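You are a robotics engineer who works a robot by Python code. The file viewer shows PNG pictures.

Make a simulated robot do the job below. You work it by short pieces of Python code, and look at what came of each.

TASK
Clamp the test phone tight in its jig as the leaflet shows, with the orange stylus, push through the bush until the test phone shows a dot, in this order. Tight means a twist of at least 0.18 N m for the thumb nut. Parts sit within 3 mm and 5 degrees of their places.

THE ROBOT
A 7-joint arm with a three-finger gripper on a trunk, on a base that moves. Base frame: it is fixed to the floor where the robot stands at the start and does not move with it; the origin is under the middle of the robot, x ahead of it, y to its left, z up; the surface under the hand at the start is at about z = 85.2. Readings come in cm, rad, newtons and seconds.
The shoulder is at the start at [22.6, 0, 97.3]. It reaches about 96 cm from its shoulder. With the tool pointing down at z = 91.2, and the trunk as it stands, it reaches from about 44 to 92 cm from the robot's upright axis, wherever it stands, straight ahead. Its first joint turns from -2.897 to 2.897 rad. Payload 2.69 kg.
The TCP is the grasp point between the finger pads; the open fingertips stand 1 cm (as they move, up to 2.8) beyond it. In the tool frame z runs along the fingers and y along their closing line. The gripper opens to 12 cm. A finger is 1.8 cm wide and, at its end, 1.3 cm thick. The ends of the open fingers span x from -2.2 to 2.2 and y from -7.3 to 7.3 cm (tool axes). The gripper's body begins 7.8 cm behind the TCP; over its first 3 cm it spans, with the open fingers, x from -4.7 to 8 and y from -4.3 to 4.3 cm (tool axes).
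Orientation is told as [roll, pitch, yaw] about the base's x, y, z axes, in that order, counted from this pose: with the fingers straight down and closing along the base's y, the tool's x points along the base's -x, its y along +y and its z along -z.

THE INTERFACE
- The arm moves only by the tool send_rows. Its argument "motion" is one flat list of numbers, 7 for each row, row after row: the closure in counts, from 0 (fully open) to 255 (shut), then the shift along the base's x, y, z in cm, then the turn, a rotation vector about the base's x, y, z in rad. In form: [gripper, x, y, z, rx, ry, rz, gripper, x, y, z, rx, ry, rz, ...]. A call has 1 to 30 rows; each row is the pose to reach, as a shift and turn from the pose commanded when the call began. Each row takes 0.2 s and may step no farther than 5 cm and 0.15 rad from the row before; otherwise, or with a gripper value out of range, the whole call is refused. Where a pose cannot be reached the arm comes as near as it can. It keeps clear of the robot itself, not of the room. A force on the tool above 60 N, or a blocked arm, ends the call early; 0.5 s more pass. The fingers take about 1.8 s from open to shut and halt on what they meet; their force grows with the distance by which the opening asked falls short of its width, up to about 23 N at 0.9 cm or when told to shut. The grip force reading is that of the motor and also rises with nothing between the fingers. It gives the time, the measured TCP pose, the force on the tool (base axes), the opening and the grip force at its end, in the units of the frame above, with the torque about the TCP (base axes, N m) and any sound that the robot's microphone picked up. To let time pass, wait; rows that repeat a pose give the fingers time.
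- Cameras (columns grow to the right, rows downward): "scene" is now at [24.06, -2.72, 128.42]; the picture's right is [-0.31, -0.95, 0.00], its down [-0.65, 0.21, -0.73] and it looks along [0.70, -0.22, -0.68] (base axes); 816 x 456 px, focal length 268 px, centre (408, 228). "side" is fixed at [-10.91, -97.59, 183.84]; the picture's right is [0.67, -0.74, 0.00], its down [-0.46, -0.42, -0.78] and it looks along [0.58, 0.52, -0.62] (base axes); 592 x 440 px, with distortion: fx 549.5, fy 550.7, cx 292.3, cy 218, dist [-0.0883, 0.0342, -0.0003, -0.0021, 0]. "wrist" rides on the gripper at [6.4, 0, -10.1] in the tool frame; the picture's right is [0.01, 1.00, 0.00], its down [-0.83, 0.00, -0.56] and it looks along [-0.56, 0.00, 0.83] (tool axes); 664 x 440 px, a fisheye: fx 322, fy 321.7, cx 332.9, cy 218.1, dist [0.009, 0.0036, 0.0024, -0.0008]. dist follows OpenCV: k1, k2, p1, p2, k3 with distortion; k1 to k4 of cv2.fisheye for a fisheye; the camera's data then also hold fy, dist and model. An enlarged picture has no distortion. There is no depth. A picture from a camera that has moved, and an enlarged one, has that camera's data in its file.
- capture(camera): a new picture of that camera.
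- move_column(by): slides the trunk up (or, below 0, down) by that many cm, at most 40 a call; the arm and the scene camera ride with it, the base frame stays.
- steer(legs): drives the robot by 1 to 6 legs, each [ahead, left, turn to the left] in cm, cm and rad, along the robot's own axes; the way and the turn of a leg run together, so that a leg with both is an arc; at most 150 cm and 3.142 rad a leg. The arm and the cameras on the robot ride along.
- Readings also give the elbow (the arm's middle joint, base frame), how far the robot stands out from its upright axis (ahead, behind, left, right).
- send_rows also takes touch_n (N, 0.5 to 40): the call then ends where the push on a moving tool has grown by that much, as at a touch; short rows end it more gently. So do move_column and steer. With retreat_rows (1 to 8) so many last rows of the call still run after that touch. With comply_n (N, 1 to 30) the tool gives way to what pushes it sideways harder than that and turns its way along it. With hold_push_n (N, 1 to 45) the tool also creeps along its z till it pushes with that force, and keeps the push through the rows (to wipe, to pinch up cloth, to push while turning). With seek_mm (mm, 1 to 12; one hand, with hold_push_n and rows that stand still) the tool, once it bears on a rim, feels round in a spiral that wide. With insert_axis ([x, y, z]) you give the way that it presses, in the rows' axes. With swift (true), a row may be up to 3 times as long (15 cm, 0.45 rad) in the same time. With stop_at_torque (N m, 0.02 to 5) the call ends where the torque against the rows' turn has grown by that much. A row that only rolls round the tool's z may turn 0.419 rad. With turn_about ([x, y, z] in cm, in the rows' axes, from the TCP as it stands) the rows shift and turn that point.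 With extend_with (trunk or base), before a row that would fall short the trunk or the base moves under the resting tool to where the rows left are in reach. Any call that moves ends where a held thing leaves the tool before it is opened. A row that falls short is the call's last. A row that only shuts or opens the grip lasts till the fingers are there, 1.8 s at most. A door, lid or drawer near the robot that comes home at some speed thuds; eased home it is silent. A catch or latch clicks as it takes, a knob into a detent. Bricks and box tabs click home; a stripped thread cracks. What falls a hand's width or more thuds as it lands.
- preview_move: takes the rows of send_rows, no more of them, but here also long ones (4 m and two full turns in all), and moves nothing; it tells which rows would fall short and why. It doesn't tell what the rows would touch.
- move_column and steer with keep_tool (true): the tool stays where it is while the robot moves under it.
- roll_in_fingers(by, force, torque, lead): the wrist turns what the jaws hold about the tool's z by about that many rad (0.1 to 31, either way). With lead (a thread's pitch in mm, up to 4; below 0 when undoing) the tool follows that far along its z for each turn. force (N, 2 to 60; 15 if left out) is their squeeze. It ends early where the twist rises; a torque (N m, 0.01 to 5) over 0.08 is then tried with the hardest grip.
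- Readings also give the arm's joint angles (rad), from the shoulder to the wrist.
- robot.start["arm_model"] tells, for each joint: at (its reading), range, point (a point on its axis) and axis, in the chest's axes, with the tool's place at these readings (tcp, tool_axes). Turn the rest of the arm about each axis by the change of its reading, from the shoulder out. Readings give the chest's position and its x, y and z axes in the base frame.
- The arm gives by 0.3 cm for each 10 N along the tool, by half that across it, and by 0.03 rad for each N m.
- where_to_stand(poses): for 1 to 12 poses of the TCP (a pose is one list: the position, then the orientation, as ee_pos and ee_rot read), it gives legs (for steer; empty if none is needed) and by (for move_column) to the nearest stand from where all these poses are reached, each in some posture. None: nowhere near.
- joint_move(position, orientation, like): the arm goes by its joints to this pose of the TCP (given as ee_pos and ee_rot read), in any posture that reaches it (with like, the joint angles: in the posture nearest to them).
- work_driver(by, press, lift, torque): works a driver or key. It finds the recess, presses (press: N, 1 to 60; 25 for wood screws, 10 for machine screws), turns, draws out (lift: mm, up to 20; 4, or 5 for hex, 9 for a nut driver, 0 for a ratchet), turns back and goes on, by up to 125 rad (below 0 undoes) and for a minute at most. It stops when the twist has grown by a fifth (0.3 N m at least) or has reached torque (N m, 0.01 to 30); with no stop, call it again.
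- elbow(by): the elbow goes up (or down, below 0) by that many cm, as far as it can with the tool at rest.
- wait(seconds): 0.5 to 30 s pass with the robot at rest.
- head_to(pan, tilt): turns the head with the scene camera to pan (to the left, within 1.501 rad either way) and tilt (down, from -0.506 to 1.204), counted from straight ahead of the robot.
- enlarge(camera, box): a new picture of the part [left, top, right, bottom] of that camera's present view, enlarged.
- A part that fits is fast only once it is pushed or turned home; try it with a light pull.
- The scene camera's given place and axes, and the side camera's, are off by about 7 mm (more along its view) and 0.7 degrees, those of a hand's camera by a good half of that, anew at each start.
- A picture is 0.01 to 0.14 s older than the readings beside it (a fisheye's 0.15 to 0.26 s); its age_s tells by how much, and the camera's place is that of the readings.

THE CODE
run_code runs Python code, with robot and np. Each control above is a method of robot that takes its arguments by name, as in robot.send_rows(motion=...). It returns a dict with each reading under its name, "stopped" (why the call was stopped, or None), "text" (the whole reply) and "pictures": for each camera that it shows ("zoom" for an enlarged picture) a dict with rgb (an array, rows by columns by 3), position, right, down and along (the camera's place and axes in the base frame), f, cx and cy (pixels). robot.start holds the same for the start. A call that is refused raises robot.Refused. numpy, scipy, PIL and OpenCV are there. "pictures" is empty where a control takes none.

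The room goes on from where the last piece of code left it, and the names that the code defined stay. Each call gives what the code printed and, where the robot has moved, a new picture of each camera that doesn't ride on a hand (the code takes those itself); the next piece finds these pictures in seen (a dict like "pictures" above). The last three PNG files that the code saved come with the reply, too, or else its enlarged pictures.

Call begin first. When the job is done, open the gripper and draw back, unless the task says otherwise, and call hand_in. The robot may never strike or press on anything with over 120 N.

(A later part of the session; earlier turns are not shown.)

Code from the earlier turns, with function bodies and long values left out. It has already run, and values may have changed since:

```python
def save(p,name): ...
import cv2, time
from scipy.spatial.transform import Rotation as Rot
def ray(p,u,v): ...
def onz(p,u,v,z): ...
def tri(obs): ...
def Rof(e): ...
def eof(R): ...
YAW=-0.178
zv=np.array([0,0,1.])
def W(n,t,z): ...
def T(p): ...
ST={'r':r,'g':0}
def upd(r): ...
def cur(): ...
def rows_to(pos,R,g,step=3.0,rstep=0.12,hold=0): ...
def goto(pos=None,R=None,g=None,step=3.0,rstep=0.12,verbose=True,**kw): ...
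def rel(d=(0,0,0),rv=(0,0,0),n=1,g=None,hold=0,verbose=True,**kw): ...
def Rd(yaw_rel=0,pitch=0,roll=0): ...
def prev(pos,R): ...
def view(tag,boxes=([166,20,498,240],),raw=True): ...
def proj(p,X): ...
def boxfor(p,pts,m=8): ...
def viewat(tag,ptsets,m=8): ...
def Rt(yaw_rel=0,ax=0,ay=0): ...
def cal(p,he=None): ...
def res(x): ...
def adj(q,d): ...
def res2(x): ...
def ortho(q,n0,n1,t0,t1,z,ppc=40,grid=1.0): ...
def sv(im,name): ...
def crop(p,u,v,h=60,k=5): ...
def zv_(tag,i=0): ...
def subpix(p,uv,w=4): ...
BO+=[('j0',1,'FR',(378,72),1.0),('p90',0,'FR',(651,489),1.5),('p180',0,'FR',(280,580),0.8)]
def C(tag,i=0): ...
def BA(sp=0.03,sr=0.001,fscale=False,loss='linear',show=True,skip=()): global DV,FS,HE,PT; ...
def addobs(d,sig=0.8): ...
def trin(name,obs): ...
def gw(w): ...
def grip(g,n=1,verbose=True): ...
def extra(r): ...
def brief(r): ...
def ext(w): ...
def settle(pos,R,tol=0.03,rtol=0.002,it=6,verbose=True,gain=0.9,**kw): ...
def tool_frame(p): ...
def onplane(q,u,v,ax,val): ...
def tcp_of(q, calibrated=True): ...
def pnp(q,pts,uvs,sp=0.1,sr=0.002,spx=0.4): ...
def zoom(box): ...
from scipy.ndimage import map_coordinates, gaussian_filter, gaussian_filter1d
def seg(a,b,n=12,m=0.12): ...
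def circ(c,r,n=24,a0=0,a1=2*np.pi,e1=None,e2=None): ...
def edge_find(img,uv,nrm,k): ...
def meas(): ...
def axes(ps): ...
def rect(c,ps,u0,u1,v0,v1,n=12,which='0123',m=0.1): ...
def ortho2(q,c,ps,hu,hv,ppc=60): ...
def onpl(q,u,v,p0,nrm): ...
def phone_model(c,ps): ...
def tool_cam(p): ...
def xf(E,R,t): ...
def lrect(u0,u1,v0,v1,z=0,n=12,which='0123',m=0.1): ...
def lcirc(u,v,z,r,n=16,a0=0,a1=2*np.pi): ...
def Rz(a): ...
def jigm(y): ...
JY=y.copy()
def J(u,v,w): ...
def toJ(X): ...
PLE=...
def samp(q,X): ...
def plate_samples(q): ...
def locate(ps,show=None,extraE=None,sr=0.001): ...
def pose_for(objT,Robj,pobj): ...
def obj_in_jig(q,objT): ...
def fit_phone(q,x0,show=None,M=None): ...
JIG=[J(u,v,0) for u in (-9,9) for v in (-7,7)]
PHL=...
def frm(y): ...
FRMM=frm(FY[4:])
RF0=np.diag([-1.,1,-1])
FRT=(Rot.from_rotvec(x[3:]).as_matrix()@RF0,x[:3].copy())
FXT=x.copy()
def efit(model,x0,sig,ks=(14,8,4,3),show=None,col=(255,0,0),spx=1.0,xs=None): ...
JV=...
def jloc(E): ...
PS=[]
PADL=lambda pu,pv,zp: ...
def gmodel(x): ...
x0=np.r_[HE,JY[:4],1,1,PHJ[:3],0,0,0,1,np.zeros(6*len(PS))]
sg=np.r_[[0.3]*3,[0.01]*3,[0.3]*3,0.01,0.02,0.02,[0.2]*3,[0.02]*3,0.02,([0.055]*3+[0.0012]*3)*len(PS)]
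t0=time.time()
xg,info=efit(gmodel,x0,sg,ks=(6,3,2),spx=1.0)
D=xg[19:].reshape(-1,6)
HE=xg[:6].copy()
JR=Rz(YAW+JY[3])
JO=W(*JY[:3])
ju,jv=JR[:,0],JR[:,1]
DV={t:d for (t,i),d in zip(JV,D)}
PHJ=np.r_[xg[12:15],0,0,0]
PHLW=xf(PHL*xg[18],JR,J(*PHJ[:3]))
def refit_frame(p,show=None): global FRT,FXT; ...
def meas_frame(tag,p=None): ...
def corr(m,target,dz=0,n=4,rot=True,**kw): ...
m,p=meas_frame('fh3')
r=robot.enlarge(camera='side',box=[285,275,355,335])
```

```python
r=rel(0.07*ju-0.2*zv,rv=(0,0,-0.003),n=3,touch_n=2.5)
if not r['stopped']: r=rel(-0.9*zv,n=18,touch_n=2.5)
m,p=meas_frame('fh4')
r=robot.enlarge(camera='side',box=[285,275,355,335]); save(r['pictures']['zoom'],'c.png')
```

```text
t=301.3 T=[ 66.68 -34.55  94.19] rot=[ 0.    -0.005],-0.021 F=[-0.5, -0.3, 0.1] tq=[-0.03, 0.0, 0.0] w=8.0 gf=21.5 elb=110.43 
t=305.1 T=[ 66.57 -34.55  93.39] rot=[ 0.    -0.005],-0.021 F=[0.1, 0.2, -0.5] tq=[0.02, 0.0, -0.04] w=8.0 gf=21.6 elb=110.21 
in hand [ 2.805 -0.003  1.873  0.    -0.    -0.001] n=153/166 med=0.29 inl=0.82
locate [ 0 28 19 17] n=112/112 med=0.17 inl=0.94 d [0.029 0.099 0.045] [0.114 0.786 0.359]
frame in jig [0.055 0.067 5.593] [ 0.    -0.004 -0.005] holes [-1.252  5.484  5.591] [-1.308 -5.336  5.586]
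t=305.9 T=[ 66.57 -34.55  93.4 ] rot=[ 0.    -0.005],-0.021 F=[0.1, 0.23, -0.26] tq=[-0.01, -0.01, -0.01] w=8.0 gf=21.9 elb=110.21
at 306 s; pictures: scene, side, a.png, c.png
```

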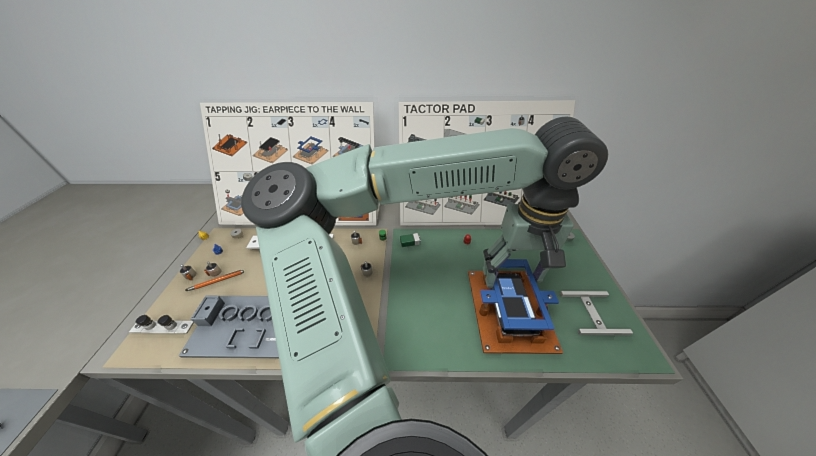

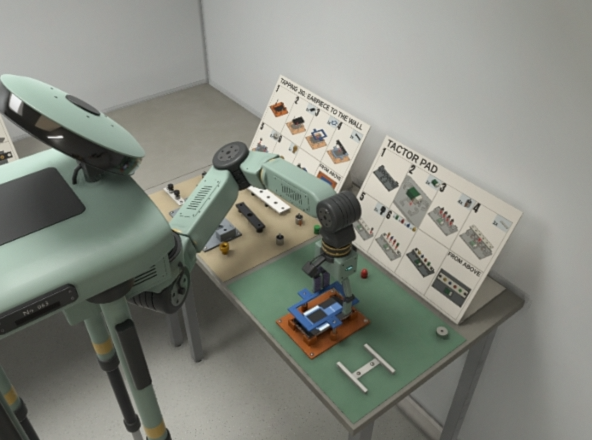

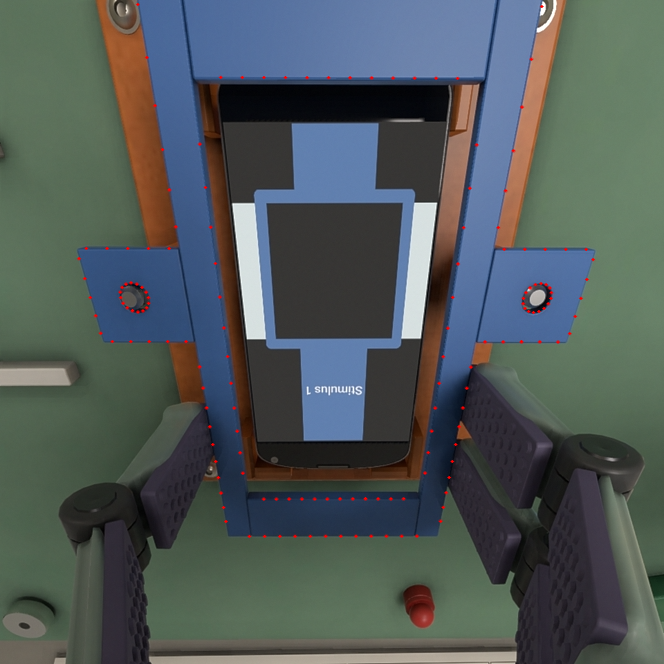

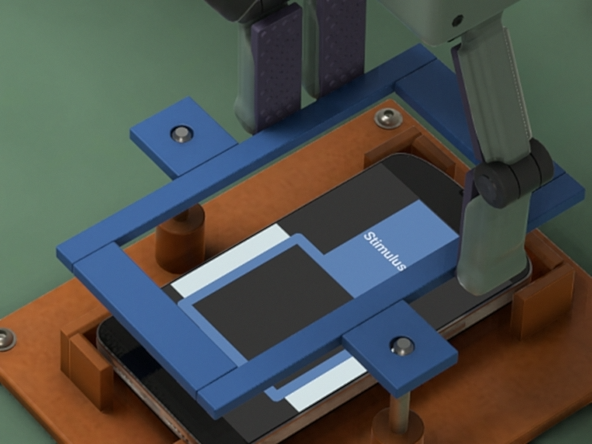

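```python
r=rel(-0.04*ju-0.05*jv-2.6*zv,rv=(0,0.002,0.001),n=22,touch_n=4)
m,p=meas_frame('fh5')
if not r['stopped']:
    r=rel(-0.9*zv,n=18,touch_n=3)
    m,p=meas_frame('fh6')
r=robot.enlarge(camera='side',box=[275,280,375,360]); save(r['pictures']['zoom'],'c.png')
```

```text
t=310.6 T=[ 66.53 -34.51  90.57] rot=[ 0.    -0.005],-0.021 F=[-1.2, -0.4, 0.3] tq=[0.0, 0.0, 0.07] w=8.0 gf=21.6 elb=108.65 
in hand [ 2.789 -0.005  1.882 -0.001  0.001 -0.001] n=149/166 med=0.29 inl=0.83
locate [ 0  6 19 15] n=88/88 med=0.17 inl=1.00 d [ 0.039  0.011 -0.027] [-0.802  0.339  0.714]
frame in jig [0.061 0.05  2.884] [ 0.002 -0.003 -0.005] holes [-1.246  5.467  2.889] [-1.303 -5.353  2.872]
t=311.4 T=[ 66.53 -34.51  90.58] rot=[ 0.    -0.005],-0.021 F=[-0.09, 0.19, -0.44] tq=[0.01, -0.02, 0.02] w=8.0 gf=21.4 elb=108.65 
t=314.6 T=[ 66.68 -34.56  90.11] rot=[0.    0.003],-0.021 F=[-0.5, -0.1, -0.1] tq=[-0.02, -0.01, -0.03] w=8.0 gf=21.6 elb=108.5 stopped in row 13: the force on the tool changed by as much as was asked; the commanded pose now lies on the row's line, as far along as the tool got
in hand [ 2.784 -0.006  1.89  -0.002  0.001 -0.001] n=150/166 med=0.28 inl=0.86
locate [ 0  7 19 15] n=89/89 med=0.17 inl=1.00 d [ 0.022 -0.003 -0.014] [-0.688  0.064  0.888]
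frame in jig [ 0.032 -0.065  2.428] [ 0.002  0.003 -0.006] holes [-1.272  5.353  2.442] [-1.335 -5.467  2.422]
t=315.4 T=[ 66.69 -34.56  90.11] rot=[0.    0.003],-0.021 F=[-0.26, 0.1, -0.12] tq=[0.03, 0.05, 0.03] w=8.0 gf=22.1 elb=108.5
at 315 s; pictures: scene, side, a.png, c.png
```

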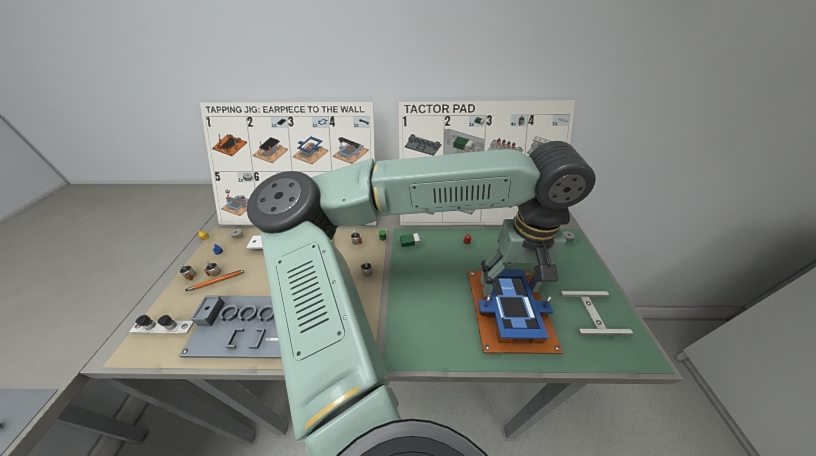

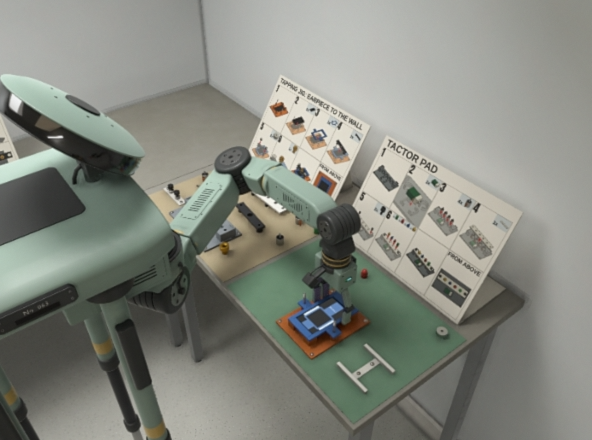

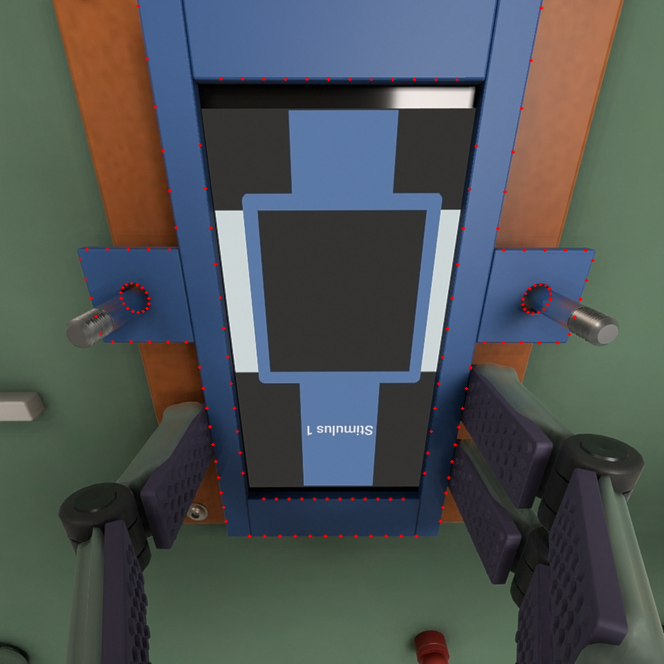

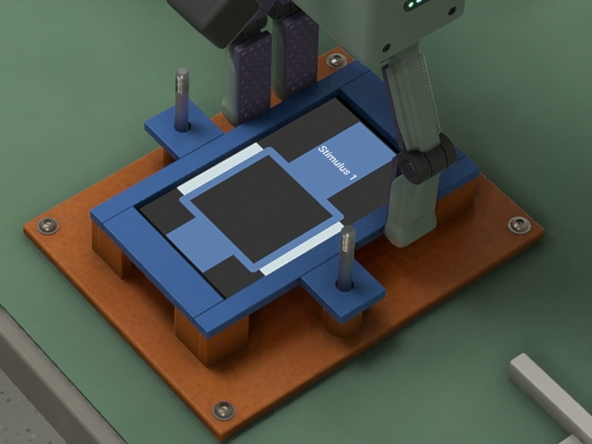

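```python
grip(gw(7.8)); grip(gw(8.5)); grip(gw(9.3))
r=rel(7.5*zv,n=10,touch_n=5)
o=view('fd',boxes=([190,0,480,260],)); save(o[1],'c.png')
goto(W(68,-20,101),Rd(0),g=gw(6))
goto(W(72,7.4,98),Rd(0),g=0)
BRG=[W(n,t,86.5) for n in (67,76) for t in (-1,16)]
o=viewat('b0',[BRG]); save(o[1],'a.png'); save(o[0],'b.png'); print(ST['r']['text'])
```

```text
t=315.9 T=[ 66.69 -34.56  90.1 ] rot=[0.    0.003],-0.021 F=[-0.52, -0.12, -0.42] tq=[-0.02, 0.0, 0.0] w=8.0 gf=6.0 elb=108.5 
t=316.5 T=[ 66.69 -34.56  90.1 ] rot=[0.    0.003],-0.021 F=[0.26, -0.06, 0.01] tq=[0.0, 0.03, -0.01] w=8.46 gf=0.1 elb=108.5 
t=317.1 T=[ 66.69 -34.56  90.1 ] rot=[0.    0.003],-0.021 F=[0.23, -0.17, -0.05] tq=[-0.02, -0.01, 0.0] w=9.31 gf=0.1 elb=108.5 
t=320.5 T=[ 66.45 -34.53  97.65] rot=[0.    0.003],-0.021 F=[0.2, 0.2, -0.2] tq=[-0.01, 0.01, 0.01] w=9.31 gf=0.1 elb=111.97 
t=322.8 T=[ 68.1  -19.95 100.91] rot=[-0.004 -0.003],0.003 F=[0.7, 0.6, 0.6] tq=[0.03, 0.0, -0.01] w=5.97 gf=0.0 elb=113.07 
t=325.2 T=[72.12  7.16 97.9 ] rot=[-0.001 -0.002],0.000 F=[0.3, 1.2, 0.1] tq=[0.04, 0.02, 0.03] w=12.03 gf=0.0 elb=111.78 
t: 326.0
ee_pos: [72.21, -5.77, 97.93]
ee_rot: [0.003, 0.001, -0.177]
contact_force: [0.1, 0.5, 0.1]
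mean force: [-0.13, 0.18, 0.04]
torque: [0.0, -0.01, -0.02]
width: 12.03
grip_force: 0.0
joint angles: [-1.496, 1.831, 1.225, 1.857, 1.216, 1.815, 2.691]
elbow: [42.13, 11.72, 111.78]
trunk travel left (down, up): [-58.9, 2.4]
robot x, y, heading: [8.23, -16.7, -0.178]
stands out: [66.0, 30.6, 41.2, 30.6]
chest position: [20.43, -18.92, 101.33]
chest axes: [[0.9841, -0.1774, 0.0], [0.1774, 0.9841, 0.0], [0.0, 0.0, 1.0]]
head pan, tilt: [0.002, 0.75]
at 326 s; pictures: scene, side, c.png, a.png, b.png
```

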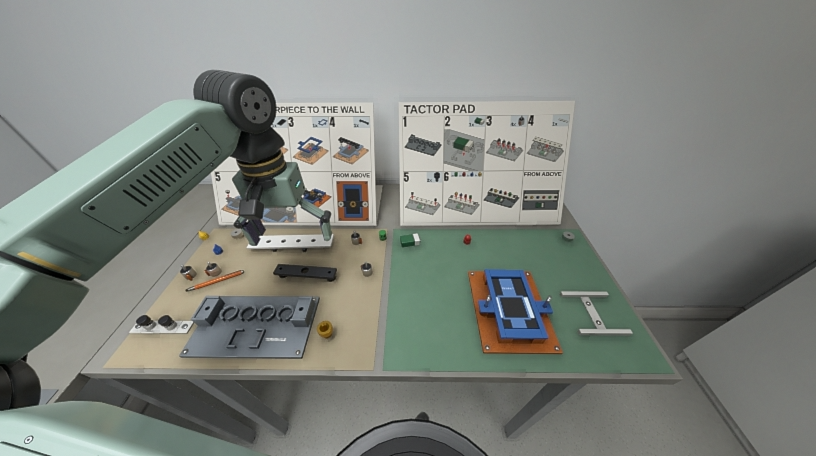

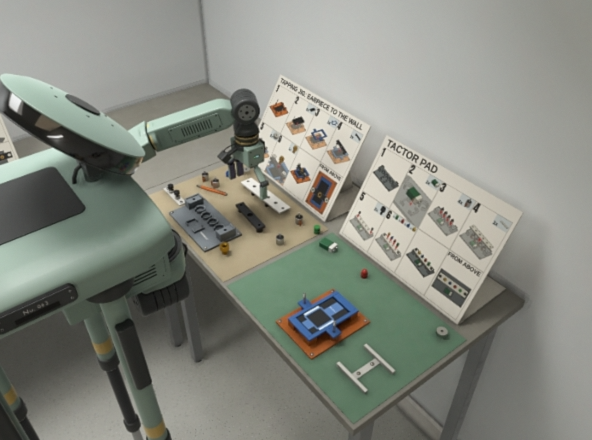

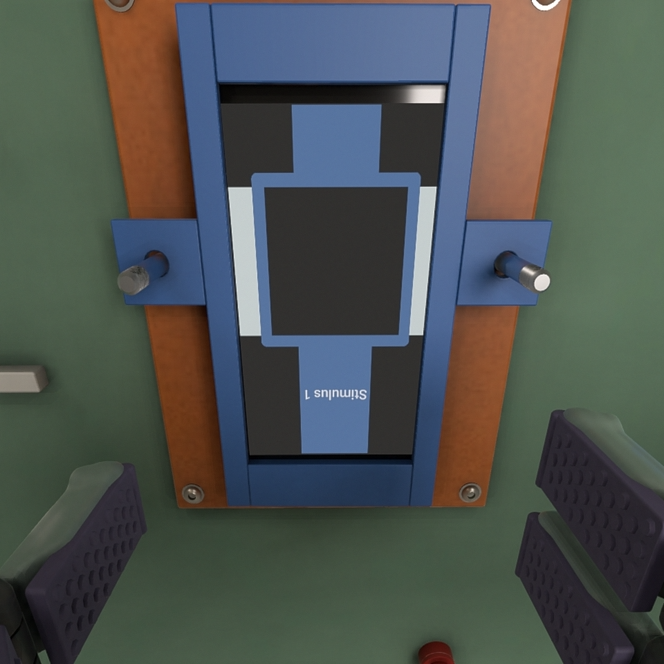

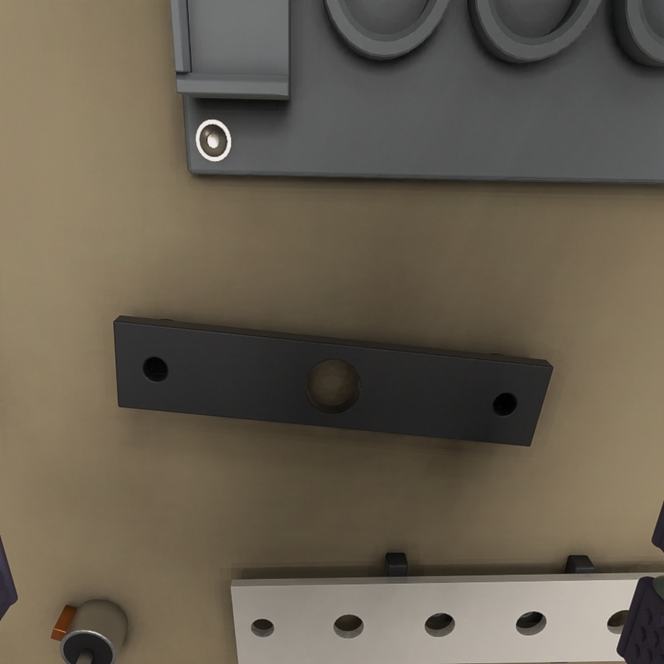

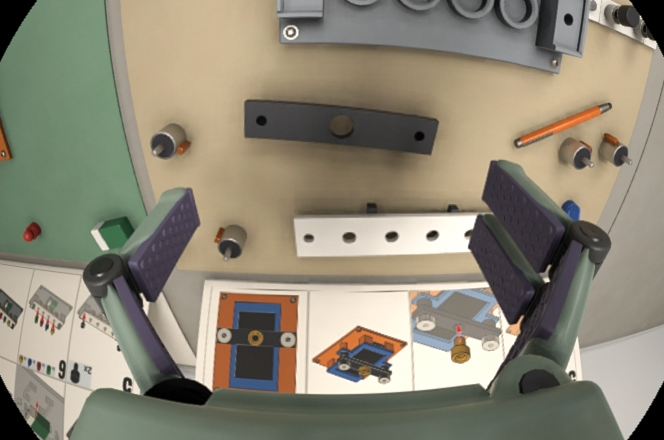

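```python
goto(W(72,5.5,95),Rd(np.pi/2-0.1),g=gw(8)); o1=viewat('b90',[BRG])
goto(W(65,7.4,97),Rd(0.3),g=0); o2=viewat('b1',[BRG])
save(o1[1],'a.png'); save(o2[1],'b.png')
r=robot.enlarge(camera='side',box=[258,122,338,186]); save(r['pictures']['zoom'],'c.png')
print(ST['r']['elbow'])
```

```text
t=328.9 T=[72.    5.69 95.1 ] rot=[ 0.003 -0.003],1.470 F=[0.9, 0.5, -0.7] tq=[0.02, 0.0, -0.01] w=7.99 gf=0.0 elb=115.58 
t=332.1 T=[64.98  7.38 96.92] rot=[ 0.001 -0.004],0.303 F=[-0.7, 0.6, 0.9] tq=[0.01, 0.01, 0.02] w=12.01 gf=0.1 elb=111.07 
[35.2, 13.6, 111.07]
at 333 s; pictures: scene, side, a.png, b.png, c.png
```

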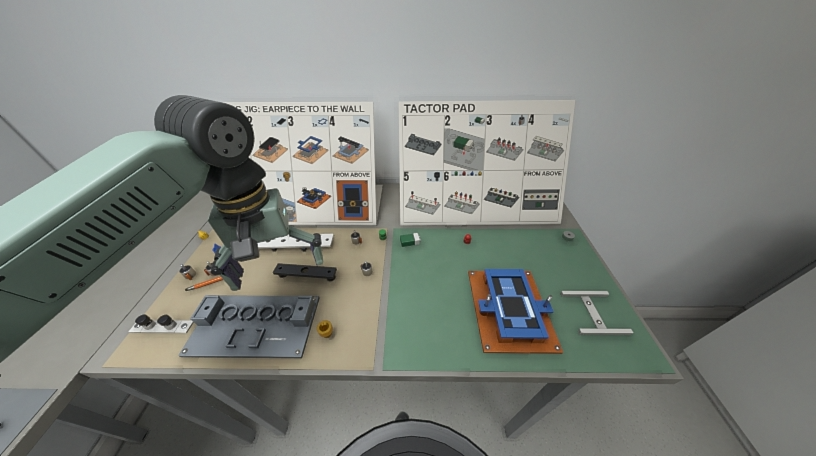

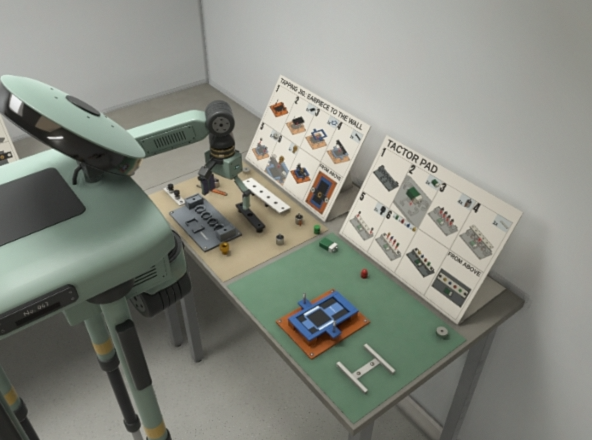

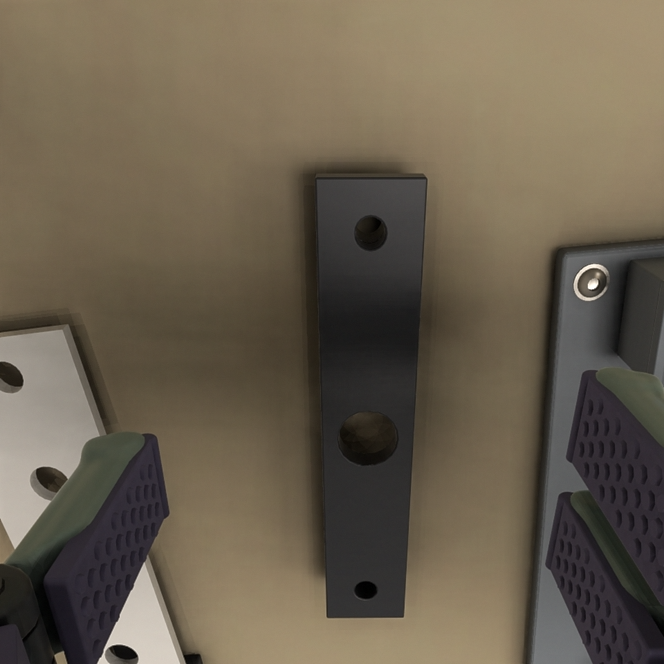

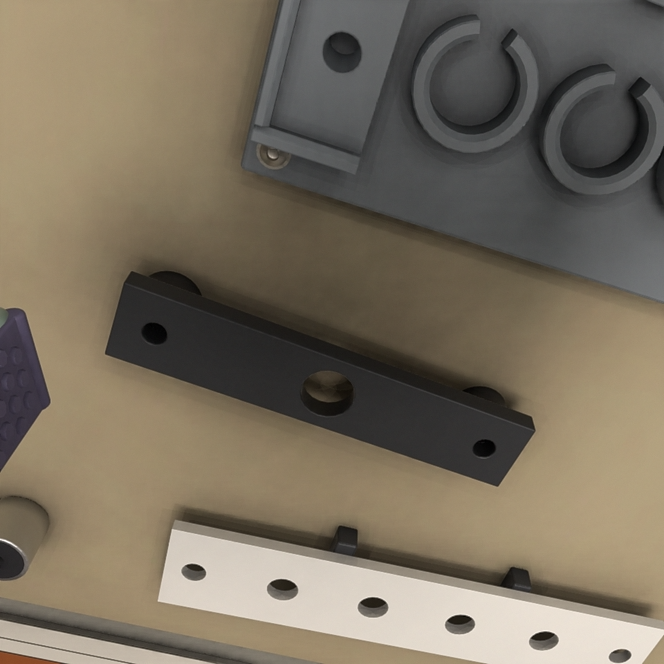

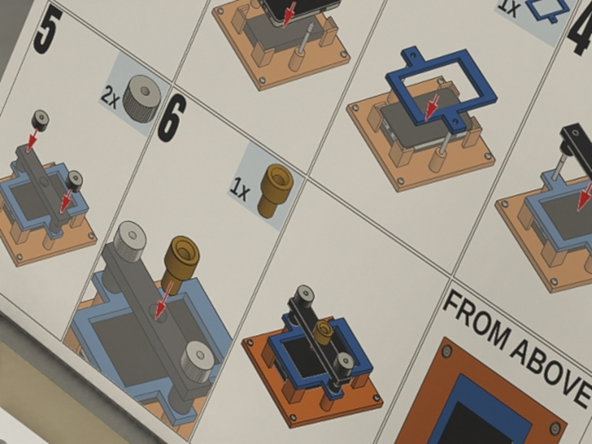

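```python
hR=trin('hR',{'b0':(155,369),'b90':(371,232),'b1':(154,333)})
hC=trin('hC',{'b0':(333,386),'b90':(368,438),'b1':(327,393)})
hL=trin('hL',{'b0':(504,404),'b90':(366,590),'b1':(484,448)})
trin('cFR',{'b0':(119,407),'b90':(316,179),'b1':(106,353)})
trin('cFL',{'b0':(530,446),'b90':(327,617),'b1':(498,486)})
print(np.linalg.norm(hR-hL),np.linalg.norm(hR-hC),np.linalg.norm(hL-hC))
dd=T(hL-hR); pb=np.arctan2(dd[1],dd[0])
def brm(y):
    L,Wd,uh,rh,rc=y
    return np.vstack([lrect(-L,L,-Wd,Wd,which='01',n=6),lrect(-L,L,-Wd,Wd,which='23',n=24,m=0.04),lcirc(uh,0,0,rh,14),lcirc(-uh,0,0,rh,14),lcirc(0,0,0,rc,20)])
ts=('b0','b90','b1')
y,info=efit(lambda y:[(adj(C(t),y[9+6*i:15+6*i]),xf(brm(y[4:9]),Rz(YAW+y[3]),W(*y[:3]))) for i,t in enumerate(ts)],np.r_[T(hC),pb,6.6,1.3,5.4,0.37,0.8,np.zeros(18)],[0.2]*3+[0.01]+[0.1,0.1,0.005,0.05,0.05]+([0.055]*3+[0.0012]*3)*3,ks=(7,4,2),show='a.png'); print(y[:9],info,efit.sd[:9])
BY=y[:9].copy(); BRM=brm(BY[4:])
```

```text
hR [71.197  2.044 87.66 ] [0.1   0.043 0.074]
hC [71.725  7.384 87.613] [0.083 0.033 0.057]
hL [72.257 12.731 87.625] [0.106 0.039 0.073]
cFR [72.348  0.795 87.635] [0.128 0.058 0.096]
cFL [73.657 13.804 87.554] [0.107 0.053 0.069]
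10.739390514046656 5.3661188179673855 5.373434945409388
[71.749  7.437 87.502  1.472  6.578  1.28   5.399  0.369  0.842] n=324/324 med=0.17 inl=0.94 [0.035 0.035 0.041 0.001 0.01  0.003 0.005 0.004 0.005]
at 333 s; pictures: a.png
```

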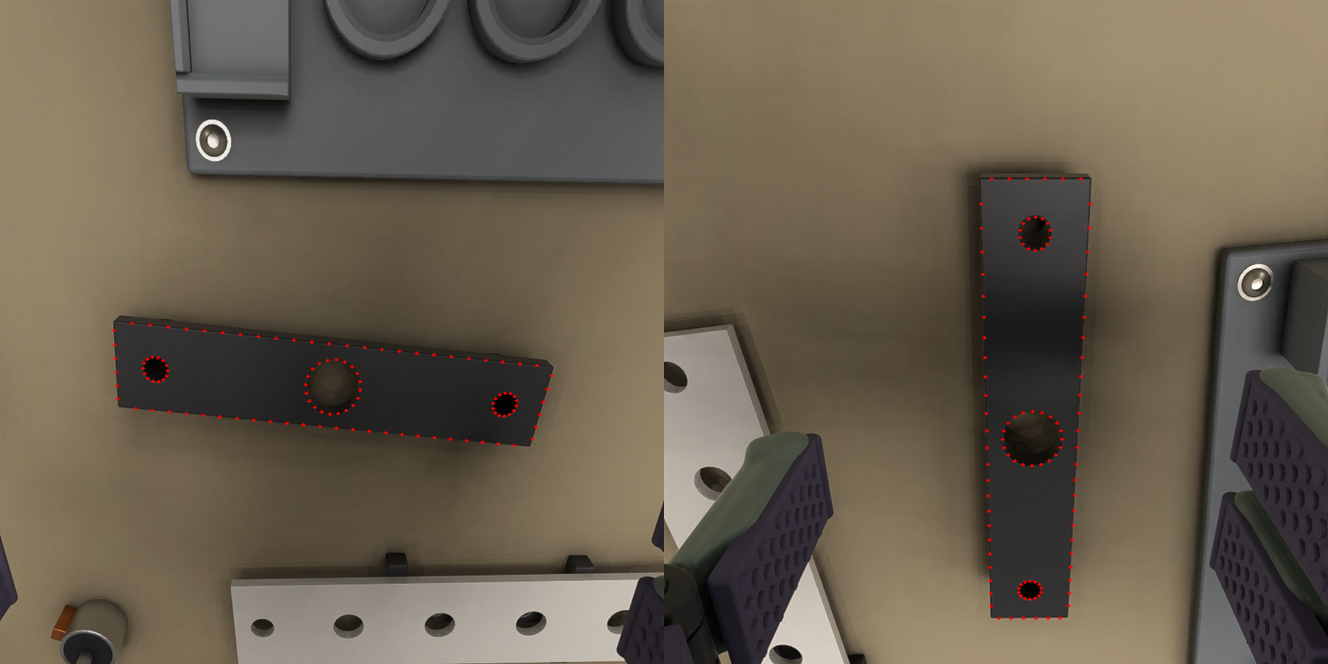

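```python
def fit_flat(q,M,x0,show='a.png',ks=(8,4,2),sz=0.1):
    x,info=efit(lambda x:[(q,xf(M,Rz(YAW+x[3]),W(*x[:3])))],x0,[0.2,0.2,sz,0.02],ks=ks,show=show)
    tp,R=tcp_of(q); d=tp-W(*x[:3]); fa,fb=axes(x[3]); print('obj',x,info,'| tcp rel',np.array([d@fa,d@fb,d[2]]),'z',round(tp[2],2),eof(R)-[0,0,YAW+x[3]])
    return x,tp,R
G=W(BY[0],BY[1],0)
goto(G+zv*96,Rd(BY[3]),g=gw(4.6))
goto(G+zv*91.5,Rd(BY[3]),step=1,touch_n=4)
o=view('bg0',boxes=([200,0,470,300],),raw=False); q=cal(o[0]); x,tp,R=fit_flat(q,BRM,BY[:4])
```

```text
t=335.2 T=[71.83  7.38 95.98] rot=[0.001 0.006],1.467 F=[0.0, -0.2, 0.8] tq=[-0.02, 0.02, -0.03] w=4.59 gf=0.2 elb=115.52 
t=337.4 T=[71.75  7.39 91.63] rot=[ 0.    -0.005],1.474 F=[0.4, 0.3, 0.0] tq=[-0.05, -0.03, -0.02] w=4.56 gf=0.0 elb=113.5 
obj [71.864  7.503 87.608  1.472] n=108/108 med=0.34 inl=0.89 | tcp rel [-0.078  0.144  4.116] z 91.72 [-0.001 -0.004  0.004]
at 338 s; pictures: scene, side, a.png
```

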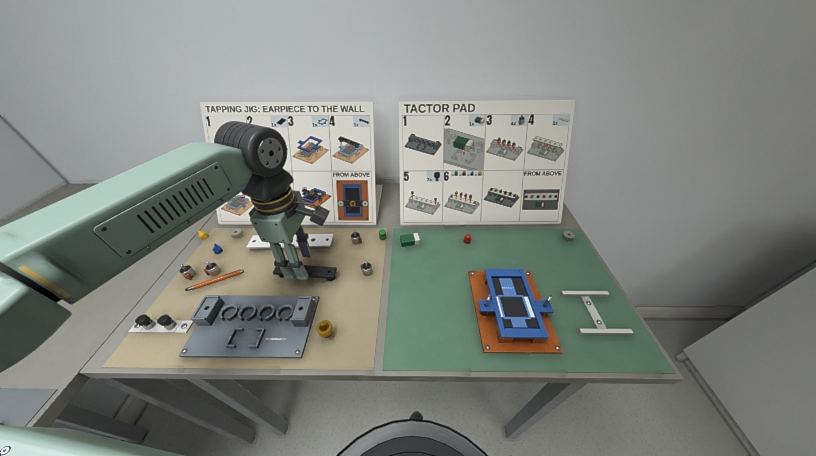

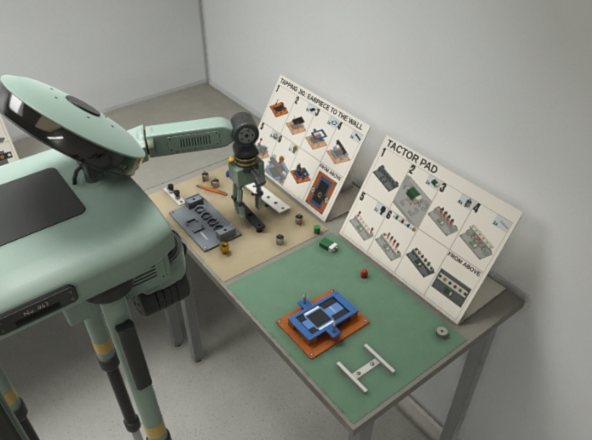

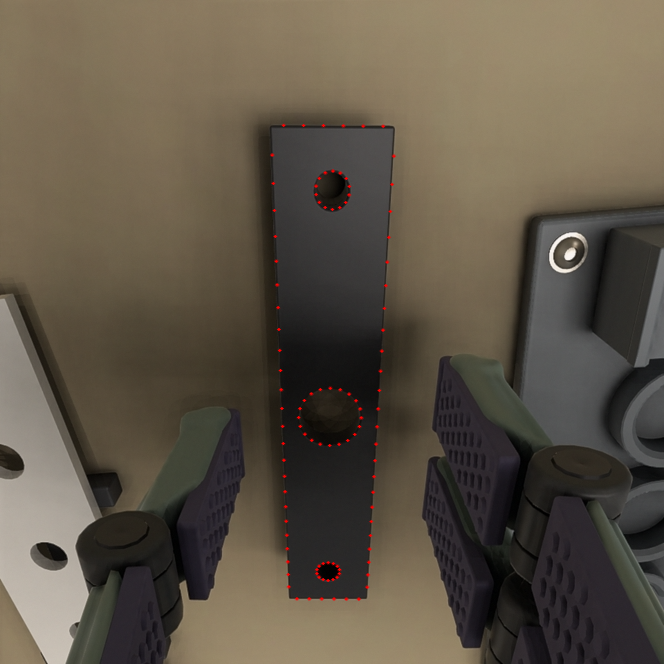

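```python
fa,fb=axes(x[3])
r=rel(0.08*fa-0.14*fb-2.6*zv,rv=(0,0.004,-0.003),n=12,touch_n=4)
grip(gw(3.0)); grip(gw(2.3)); r=grip(gw(1.4),n=3)
r=rel((0,0,1.5),n=6); r=rel((0,0,8.5),n=6)
def in_hand(p,M,x0,sig,show='a.png',ks=(8,4,2),xs=None,base=None):
    base=RF0 if base is None else base
    qt=tool_cam(p)
    x,info=efit(lambda x:[(qt,xf(M,Rot.from_rotvec(x[3:]).as_matrix()@base,x[:3]))],x0,sig,ks=ks,show=show,xs=xs); print('in hand',x,info,efit.sd)
    return x,(Rot.from_rotvec(x[3:]).as_matrix()@base,x[:3].copy())
o=view('bh0',boxes=([200,0,470,320],),raw=False)
BX,BT=in_hand(o[0],BRM,[0,0,1.5,0,0,0],[0.2,0.1,0.2,0.01,0.01,0.01]); print(brief(ST['r']))
```

```text
t=340.9 T=[71.65  7.53 88.98] rot=[ 0.    -0.004],1.474 F=[0.2, 0.6, -0.4] tq=[-0.02, 0.0, -0.01] w=4.56 gf=0.0 elb=112.16 
t=341.7 T=[71.65  7.52 88.99] rot=[ 0.    -0.001],1.470 F=[0.15, -0.07, -0.2] tq=[-0.01, 0.0, 0.02] w=2.95 gf=0.1 elb=112.16 
t=342.3 T=[71.64  7.52 88.99] rot=[ 0.    -0.001],1.470 F=[-0.16, -0.03, 0.02] tq=[-0.02, -0.02, 0.04] w=2.59 gf=6.4 elb=112.16 
t=343.3 T=[71.64  7.52 88.99] rot=[ 0.    -0.001],1.470 F=[-0.11, 0.01, -0.19] tq=[-0.02, 0.02, 0.0] w=2.59 gf=21.9 elb=112.16 
t=344.8 T=[71.82  7.47 90.6 ] rot=[ 0.    -0.001],1.470 F=[0.1, 0.7, -1.2] tq=[0.02, -0.01, -0.02] w=2.59 gf=21.9 elb=112.97 
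t=346.5 T=[71.67  7.38 98.97] rot=[ 0.    -0.001],1.470 F=[-0.1, 0.9, -0.9] tq=[0.0, 0.01, 0.03] w=2.59 gf=21.5 elb=115.13 
in hand [ 0.054 -0.007  1.432 -0.     0.01  -0.003] n=108/108 med=0.22 inl=0.83 [0.006 0.004 0.016 0.009 0.003 0.001]
t=347.3 T=[71.66  7.34 98.95] rot=[ 0.    -0.001],1.470 F=[0.07, -0.29, -0.42] tq=[0.01, -0.02, 0.03] w=2.59 gf=22.2 elb=115.13
at 347 s; pictures: scene, side, a.png
```

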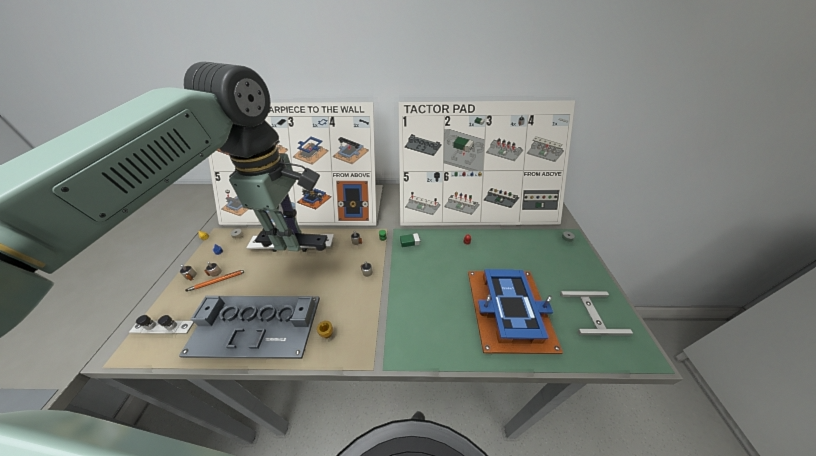

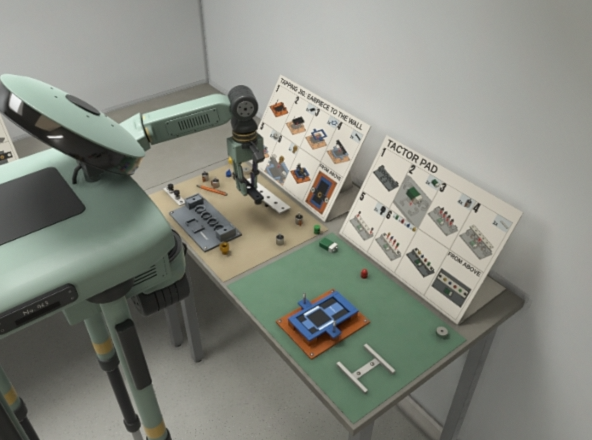

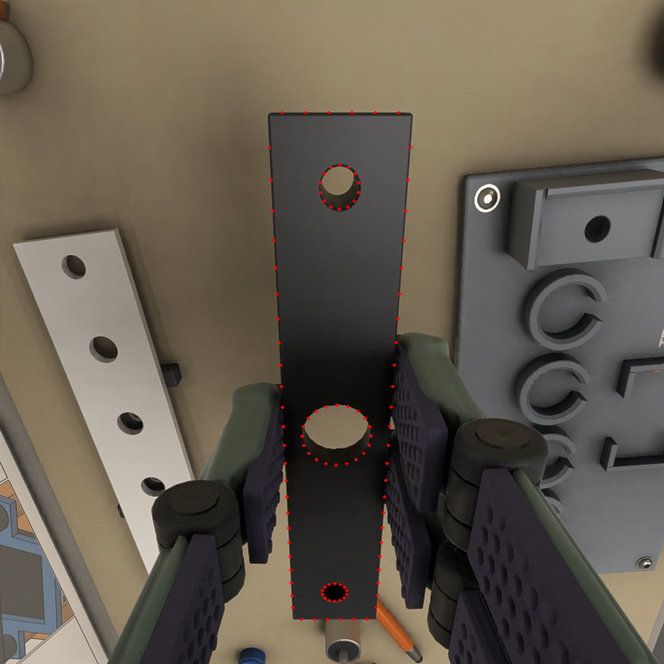

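```python
BX,BT=in_hand(o[0],BRM,[0,0,1.5,0,0,0],[0.2,0.1,0.2,0.002,0.001,0.01])
RBJ=JR@Rz(np.pi/2)
pf,Rf=pose_for(BT,RBJ,J(-1.325,0,5.83+2.25)); print(T(pf),eof(Rf))
goto(W(66,-15,101),Rd(1.5),step=2.5)
goto(pf+zv*4,Rf,step=2)
goto(pf+zv*1.0,Rf,step=0.5,touch_n=3)
def vis_samples(q,Ew,test):
    c,ok=samp(q,Ew[:,:3]); return Ew[ok&test(c)]
def phone_samples(q):
    # the lit square's inner edge where both sides are seen
    E=PHLW[:48]; c0=J(PHJ[0]-1.305,PHJ[1],PHJ[2]); d=E[:,:3]-c0; dl=d@JR; nrm=np.where((np.abs(dl[:,0])>np.abs(dl[:,1]))[:,None],np.sign(dl[:,:1])*ju,np.sign(dl[:,1:2])*jv)
    ci,o1=samp(q,E[:,:3]-0.2*nrm); co,o2=samp(q,E[:,:3]+0.18*nrm)
    return E[o1&o2&(co[:,2]>1.4*co[:,0])&(co[:,2]>120)&(np.abs(ci[:,2]-ci[:,0])<15)&(ci[:,2]<100)]
def meas_obj(tag,objT,Rref,boxes=([120,0,550,320],),show='b.png'):
    o=view(tag,boxes=boxes,raw=False)
    E=phone_samples(cal(o[0]))
    q=locate(o,extraE=E if len(E) else None,sr=0.0012,show=show)[0]
    tp,R=tcp_of(q); Ro=R@objT[0]; po=tp+R@objT[1]
    m=(toJ(po),JR.T@Rot.from_matrix(Ro@Rref.T).as_rotvec(),po,Ro)
    print('obj in jig',m[0],m[1],'|',brief(ST['r'])); return m,q
m,q=meas_obj('bh1',BT,RBJ)
```

```text
in hand [ 0.051 -0.006  1.473 -0.     0.001 -0.002] n=108/108 med=0.50 inl=0.83 [0.006 0.004 0.013 0.002 0.001 0.001]
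[ 62.375 -34.511  95.424] [-0.    -0.001  1.375]
t=349.7 T=[ 66.1  -14.79 100.84] rot=[0.003 0.   ],1.497 F=[-0.6, -0.5, -0.3] tq=[0.0, 0.0, 0.0] w=2.59 gf=21.5 elb=117.58 
t=352.3 T=[ 62.53 -34.56  99.55] rot=[-0.004  0.   ],1.553 F=[0.8, 0.3, 0.1] tq=[-0.02, -0.01, -0.01] w=2.59 gf=21.8 elb=116.17 
t=354.2 T=[ 62.26 -34.68  96.41] rot=[-0.004  0.   ],1.553 F=[-0.6, -0.5, -1.0] tq=[0.03, 0.02, 0.0] w=2.59 gf=21.9 elb=114.92 
locate [30 40 30  9] n=116/121 med=0.19 inl=0.80 d [ 0.216 -0.052  0.312] [-0.119 -1.131 -0.42 ]
obj in jig [-1.3   -0.087  9.534] [-0.001 -0.004  0.002] | t=355.0 T=[ 62.29 -34.69  96.42] rot=[-0.004  0.   ],1.553 F=[-0.3, 0.05, -0.23] tq=[0.02, -0.01, 0.03] w=2.59 gf=21.5 elb=114.92
at 355 s; pictures: scene, side, a.png, b.png
```

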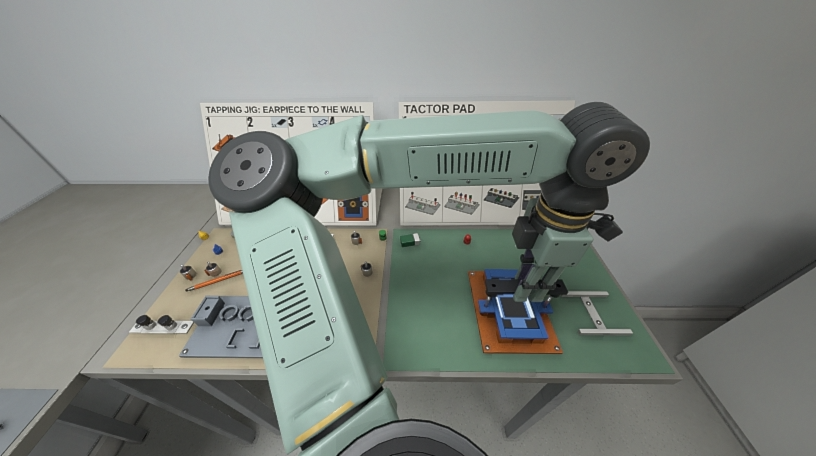

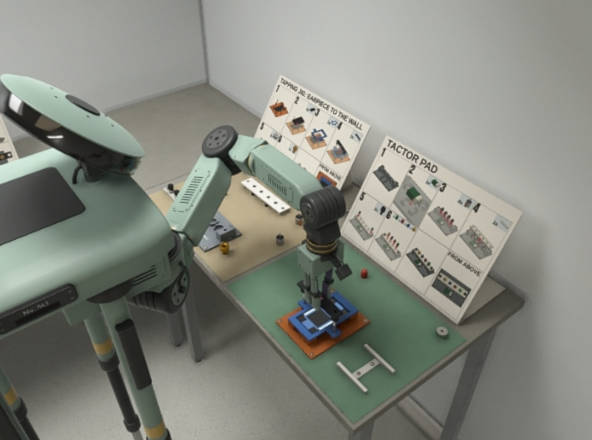

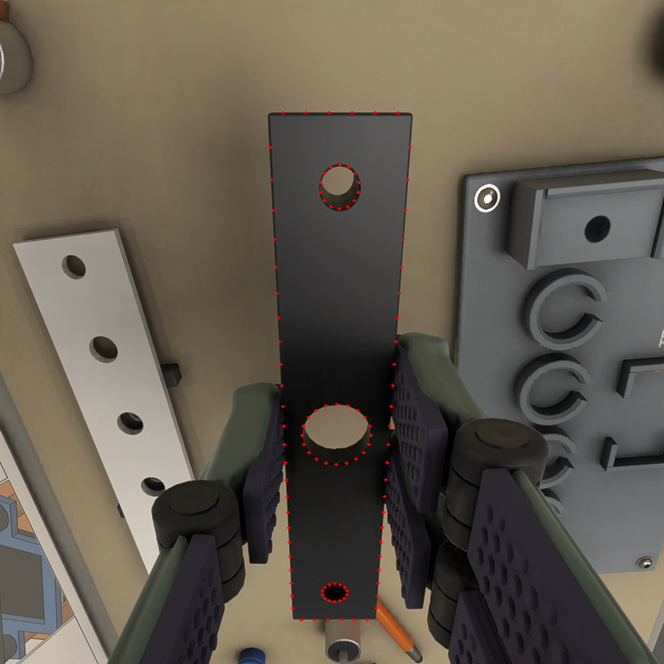

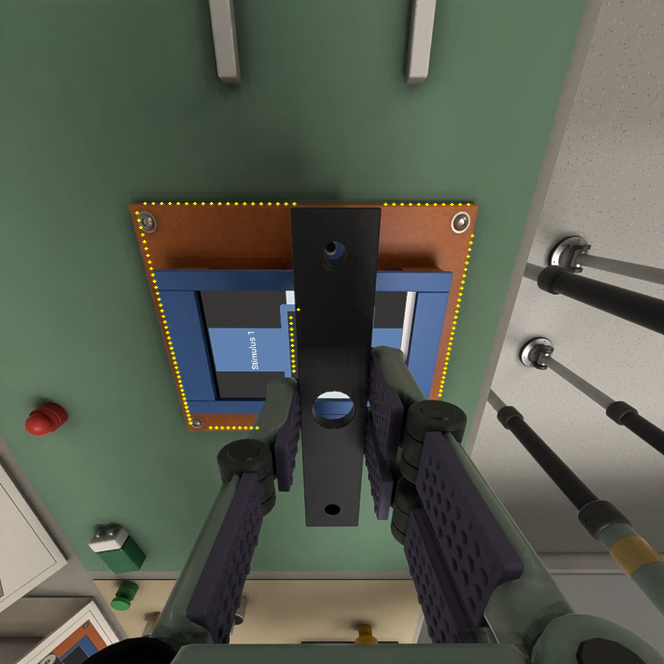

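```python
def locate2(ps,show=None,sr=0.0012,sp=0.08,verbose=True):
    qs=[cal(p) for p in ps]; d=np.zeros(6); sig=np.array([sp]*3+[sr]*3)
    S_=[]
    for E,dd in PLE:
        Ew=xf(E,JR,JO); S_.append((Ew,np.tile(JR@np.array(dd,float),(len(E),1)),'plate'))
    E=PHLW[:48]; c0=J(PHJ[0]-1.305,PHJ[1],PHJ[2]); dl=(E[:,:3]-c0)@JR
    S_.append((E,np.where((np.abs(dl[:,0])>np.abs(dl[:,1]))[:,None],np.sign(dl[:,:1])*ju,np.sign(dl[:,1:2])*jv),'sq'))
    for rng in (0.35,0.15,0.08):
        obs=[]
        for qi,q0 in enumerate(qs):
            q=adj(q0,d); img=q['rgb'].astype(float); H,Wd=img.shape[:2]
            for Ew,N,kind in S_:
                s=np.linspace(-rng-0.16,rng+0.16,81); ds=s[1]-s[0]
                X=Ew[:,None,:3]+s[None,:,None]*N[:,None,:]
                uv=proj(q,X.reshape(-1,3)).reshape(len(Ew),len(s),2)
                ins=((uv[...,0]>1)&(uv[...,0]<Wd-2)&(uv[...,1]>1)&(uv[...,1]<H-2)).all(1)
                pr=np.stack([map_coordinates(img[...,c],[uv[...,1],uv[...,0]],order=1,mode='nearest') for c in range(3)],-1)
                sc=(pr[...,1]-pr[...,0]) if kind=='plate' else (pr[...,2]-pr[...,0])
                ppc=np.linalg.norm(uv[:,-1]-uv[:,0],axis=1)/(s[-1]-s[0])
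                g=gaussian_filter1d(sc,max(1.0,0.8/np.median(ppc)/ds),axis=1,order=1); mk=np.abs(s)>rng; g[:,mk]=0
                i=np.clip(g.argmax(1),1,79); j=np.arange(len(Ew)); a_,b_,c_=g[j,i-1],g[j,i],g[j,i+1]
                off=s[i]+ds*np.clip(0.5*(a_-c_)/(a_-2*b_+c_-1e-9),-1,1)
                k=int(round(0.14/ds)); ci=pr[j,np.clip(i-k,0,80)]; co=pr[j,np.clip(i+k,0,80)]
                if kind=='plate': ok=(ci[:,0]>1.2*ci[:,1])&(co[:,1]>1.1*co[:,0])&(co[:,1]>1.08*co[:,2])
                else: ok=(co[:,2]>1.4*co[:,0])&(co[:,2]>100)&(np.abs(ci[:,2]-ci[:,0])<15)&(ci[:,2]<110)&(ci[:,2]>25)
                ok&=ins&(b_>0)&(np.abs(off)<rng-ds)
                if ok.any():
                    t=proj(q,Ew[ok,:3]+off[ok,None]*N[ok]); tg=proj(q,Ew[ok,3:])-proj(q,Ew[ok,:3]); tg/=np.linalg.norm(tg,axis=1)[:,None]
                    obs.append((qi,Ew[ok,:3],t,np.stack([-tg[:,1],tg[:,0]],1)))
        f=lambda y: np.concatenate([((proj(adj(qs[qi],y*sig),X)-t)*n).sum(1) for qi,X,t,n in obs])
        y=d/sig; e0=f(y); Jm=np.stack([(f(y+1e-3*np.eye(6)[i])-e0)/1e-3 for i in range(6)],1); dy=np.zeros(6)
        for it in range(12):
            e=e0+Jm@dy; w=1/(1+(e/(3 if it<3 else 0.8))**2); A=Jm.T@(Jm*w[:,None])+np.eye(6); dy=np.linalg.solve(A,-(Jm.T@(w*e0)+y))
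        d=(y+dy)*sig
    e=f(d/sig)
    if verbose: print('locate2',[len(o[1]) for o in obs],f'med={np.median(np.abs(e)):.2f} inl={(np.abs(e)<1).mean():.2f}','d',d[:3],d[3:]*1000)
    if show:
        ims=[q['rgb'].copy() for q in qs]
        for qi,X,t,n in obs:
            for u in proj(adj(qs[qi],d),X): cv2.circle(ims[qi],(int(u[0]*16),int(u[1]*16)),16,(255,255,0),-1,cv2.LINE_AA,4)
        sv(np.hstack(ims[:2]),show)
    return [adj(q,d) for q in qs]
def meas_obj(tag,objT,Rref,show='b.png',extra=()):
    o=viewat(tag,[JIG]+list(extra),m=6)
    qs=locate2(o[1:2],show=show); q=qs[0]
    tp,R=tcp_of(q); Ro=R@objT[0]; po=tp+R@objT[1]
    m=(toJ(po),JR.T@Rot.from_matrix(Ro@Rref.T).as_rotvec(),po,Ro)
    print('obj in jig',m[0],m[1],'|',brief(ST['r'])); return m,q
m,q=meas_obj('bh2',BT,RBJ)
p=zoom([305,45,365,105]); save(p,'a.png')
```

```text
locate2 [33, 40, 40, 10, 11] med=0.08 inl=1.00 d [ 0.103 -0.017 -0.073] [-0.141 -0.063 -1.708]
obj in jig [-1.42  -0.075  9.149] [-0.001 -0.003  0.   ] | t=355.8 T=[ 62.29 -34.69  96.42] rot=[-0.004  0.   ],1.553 F=[0.1, 0.22, -0.2] tq=[0.0, -0.03, 0.01] w=2.59 gf=22.2 elb=114.92
at 356 s; pictures: scene, side, b.png, a.png
```

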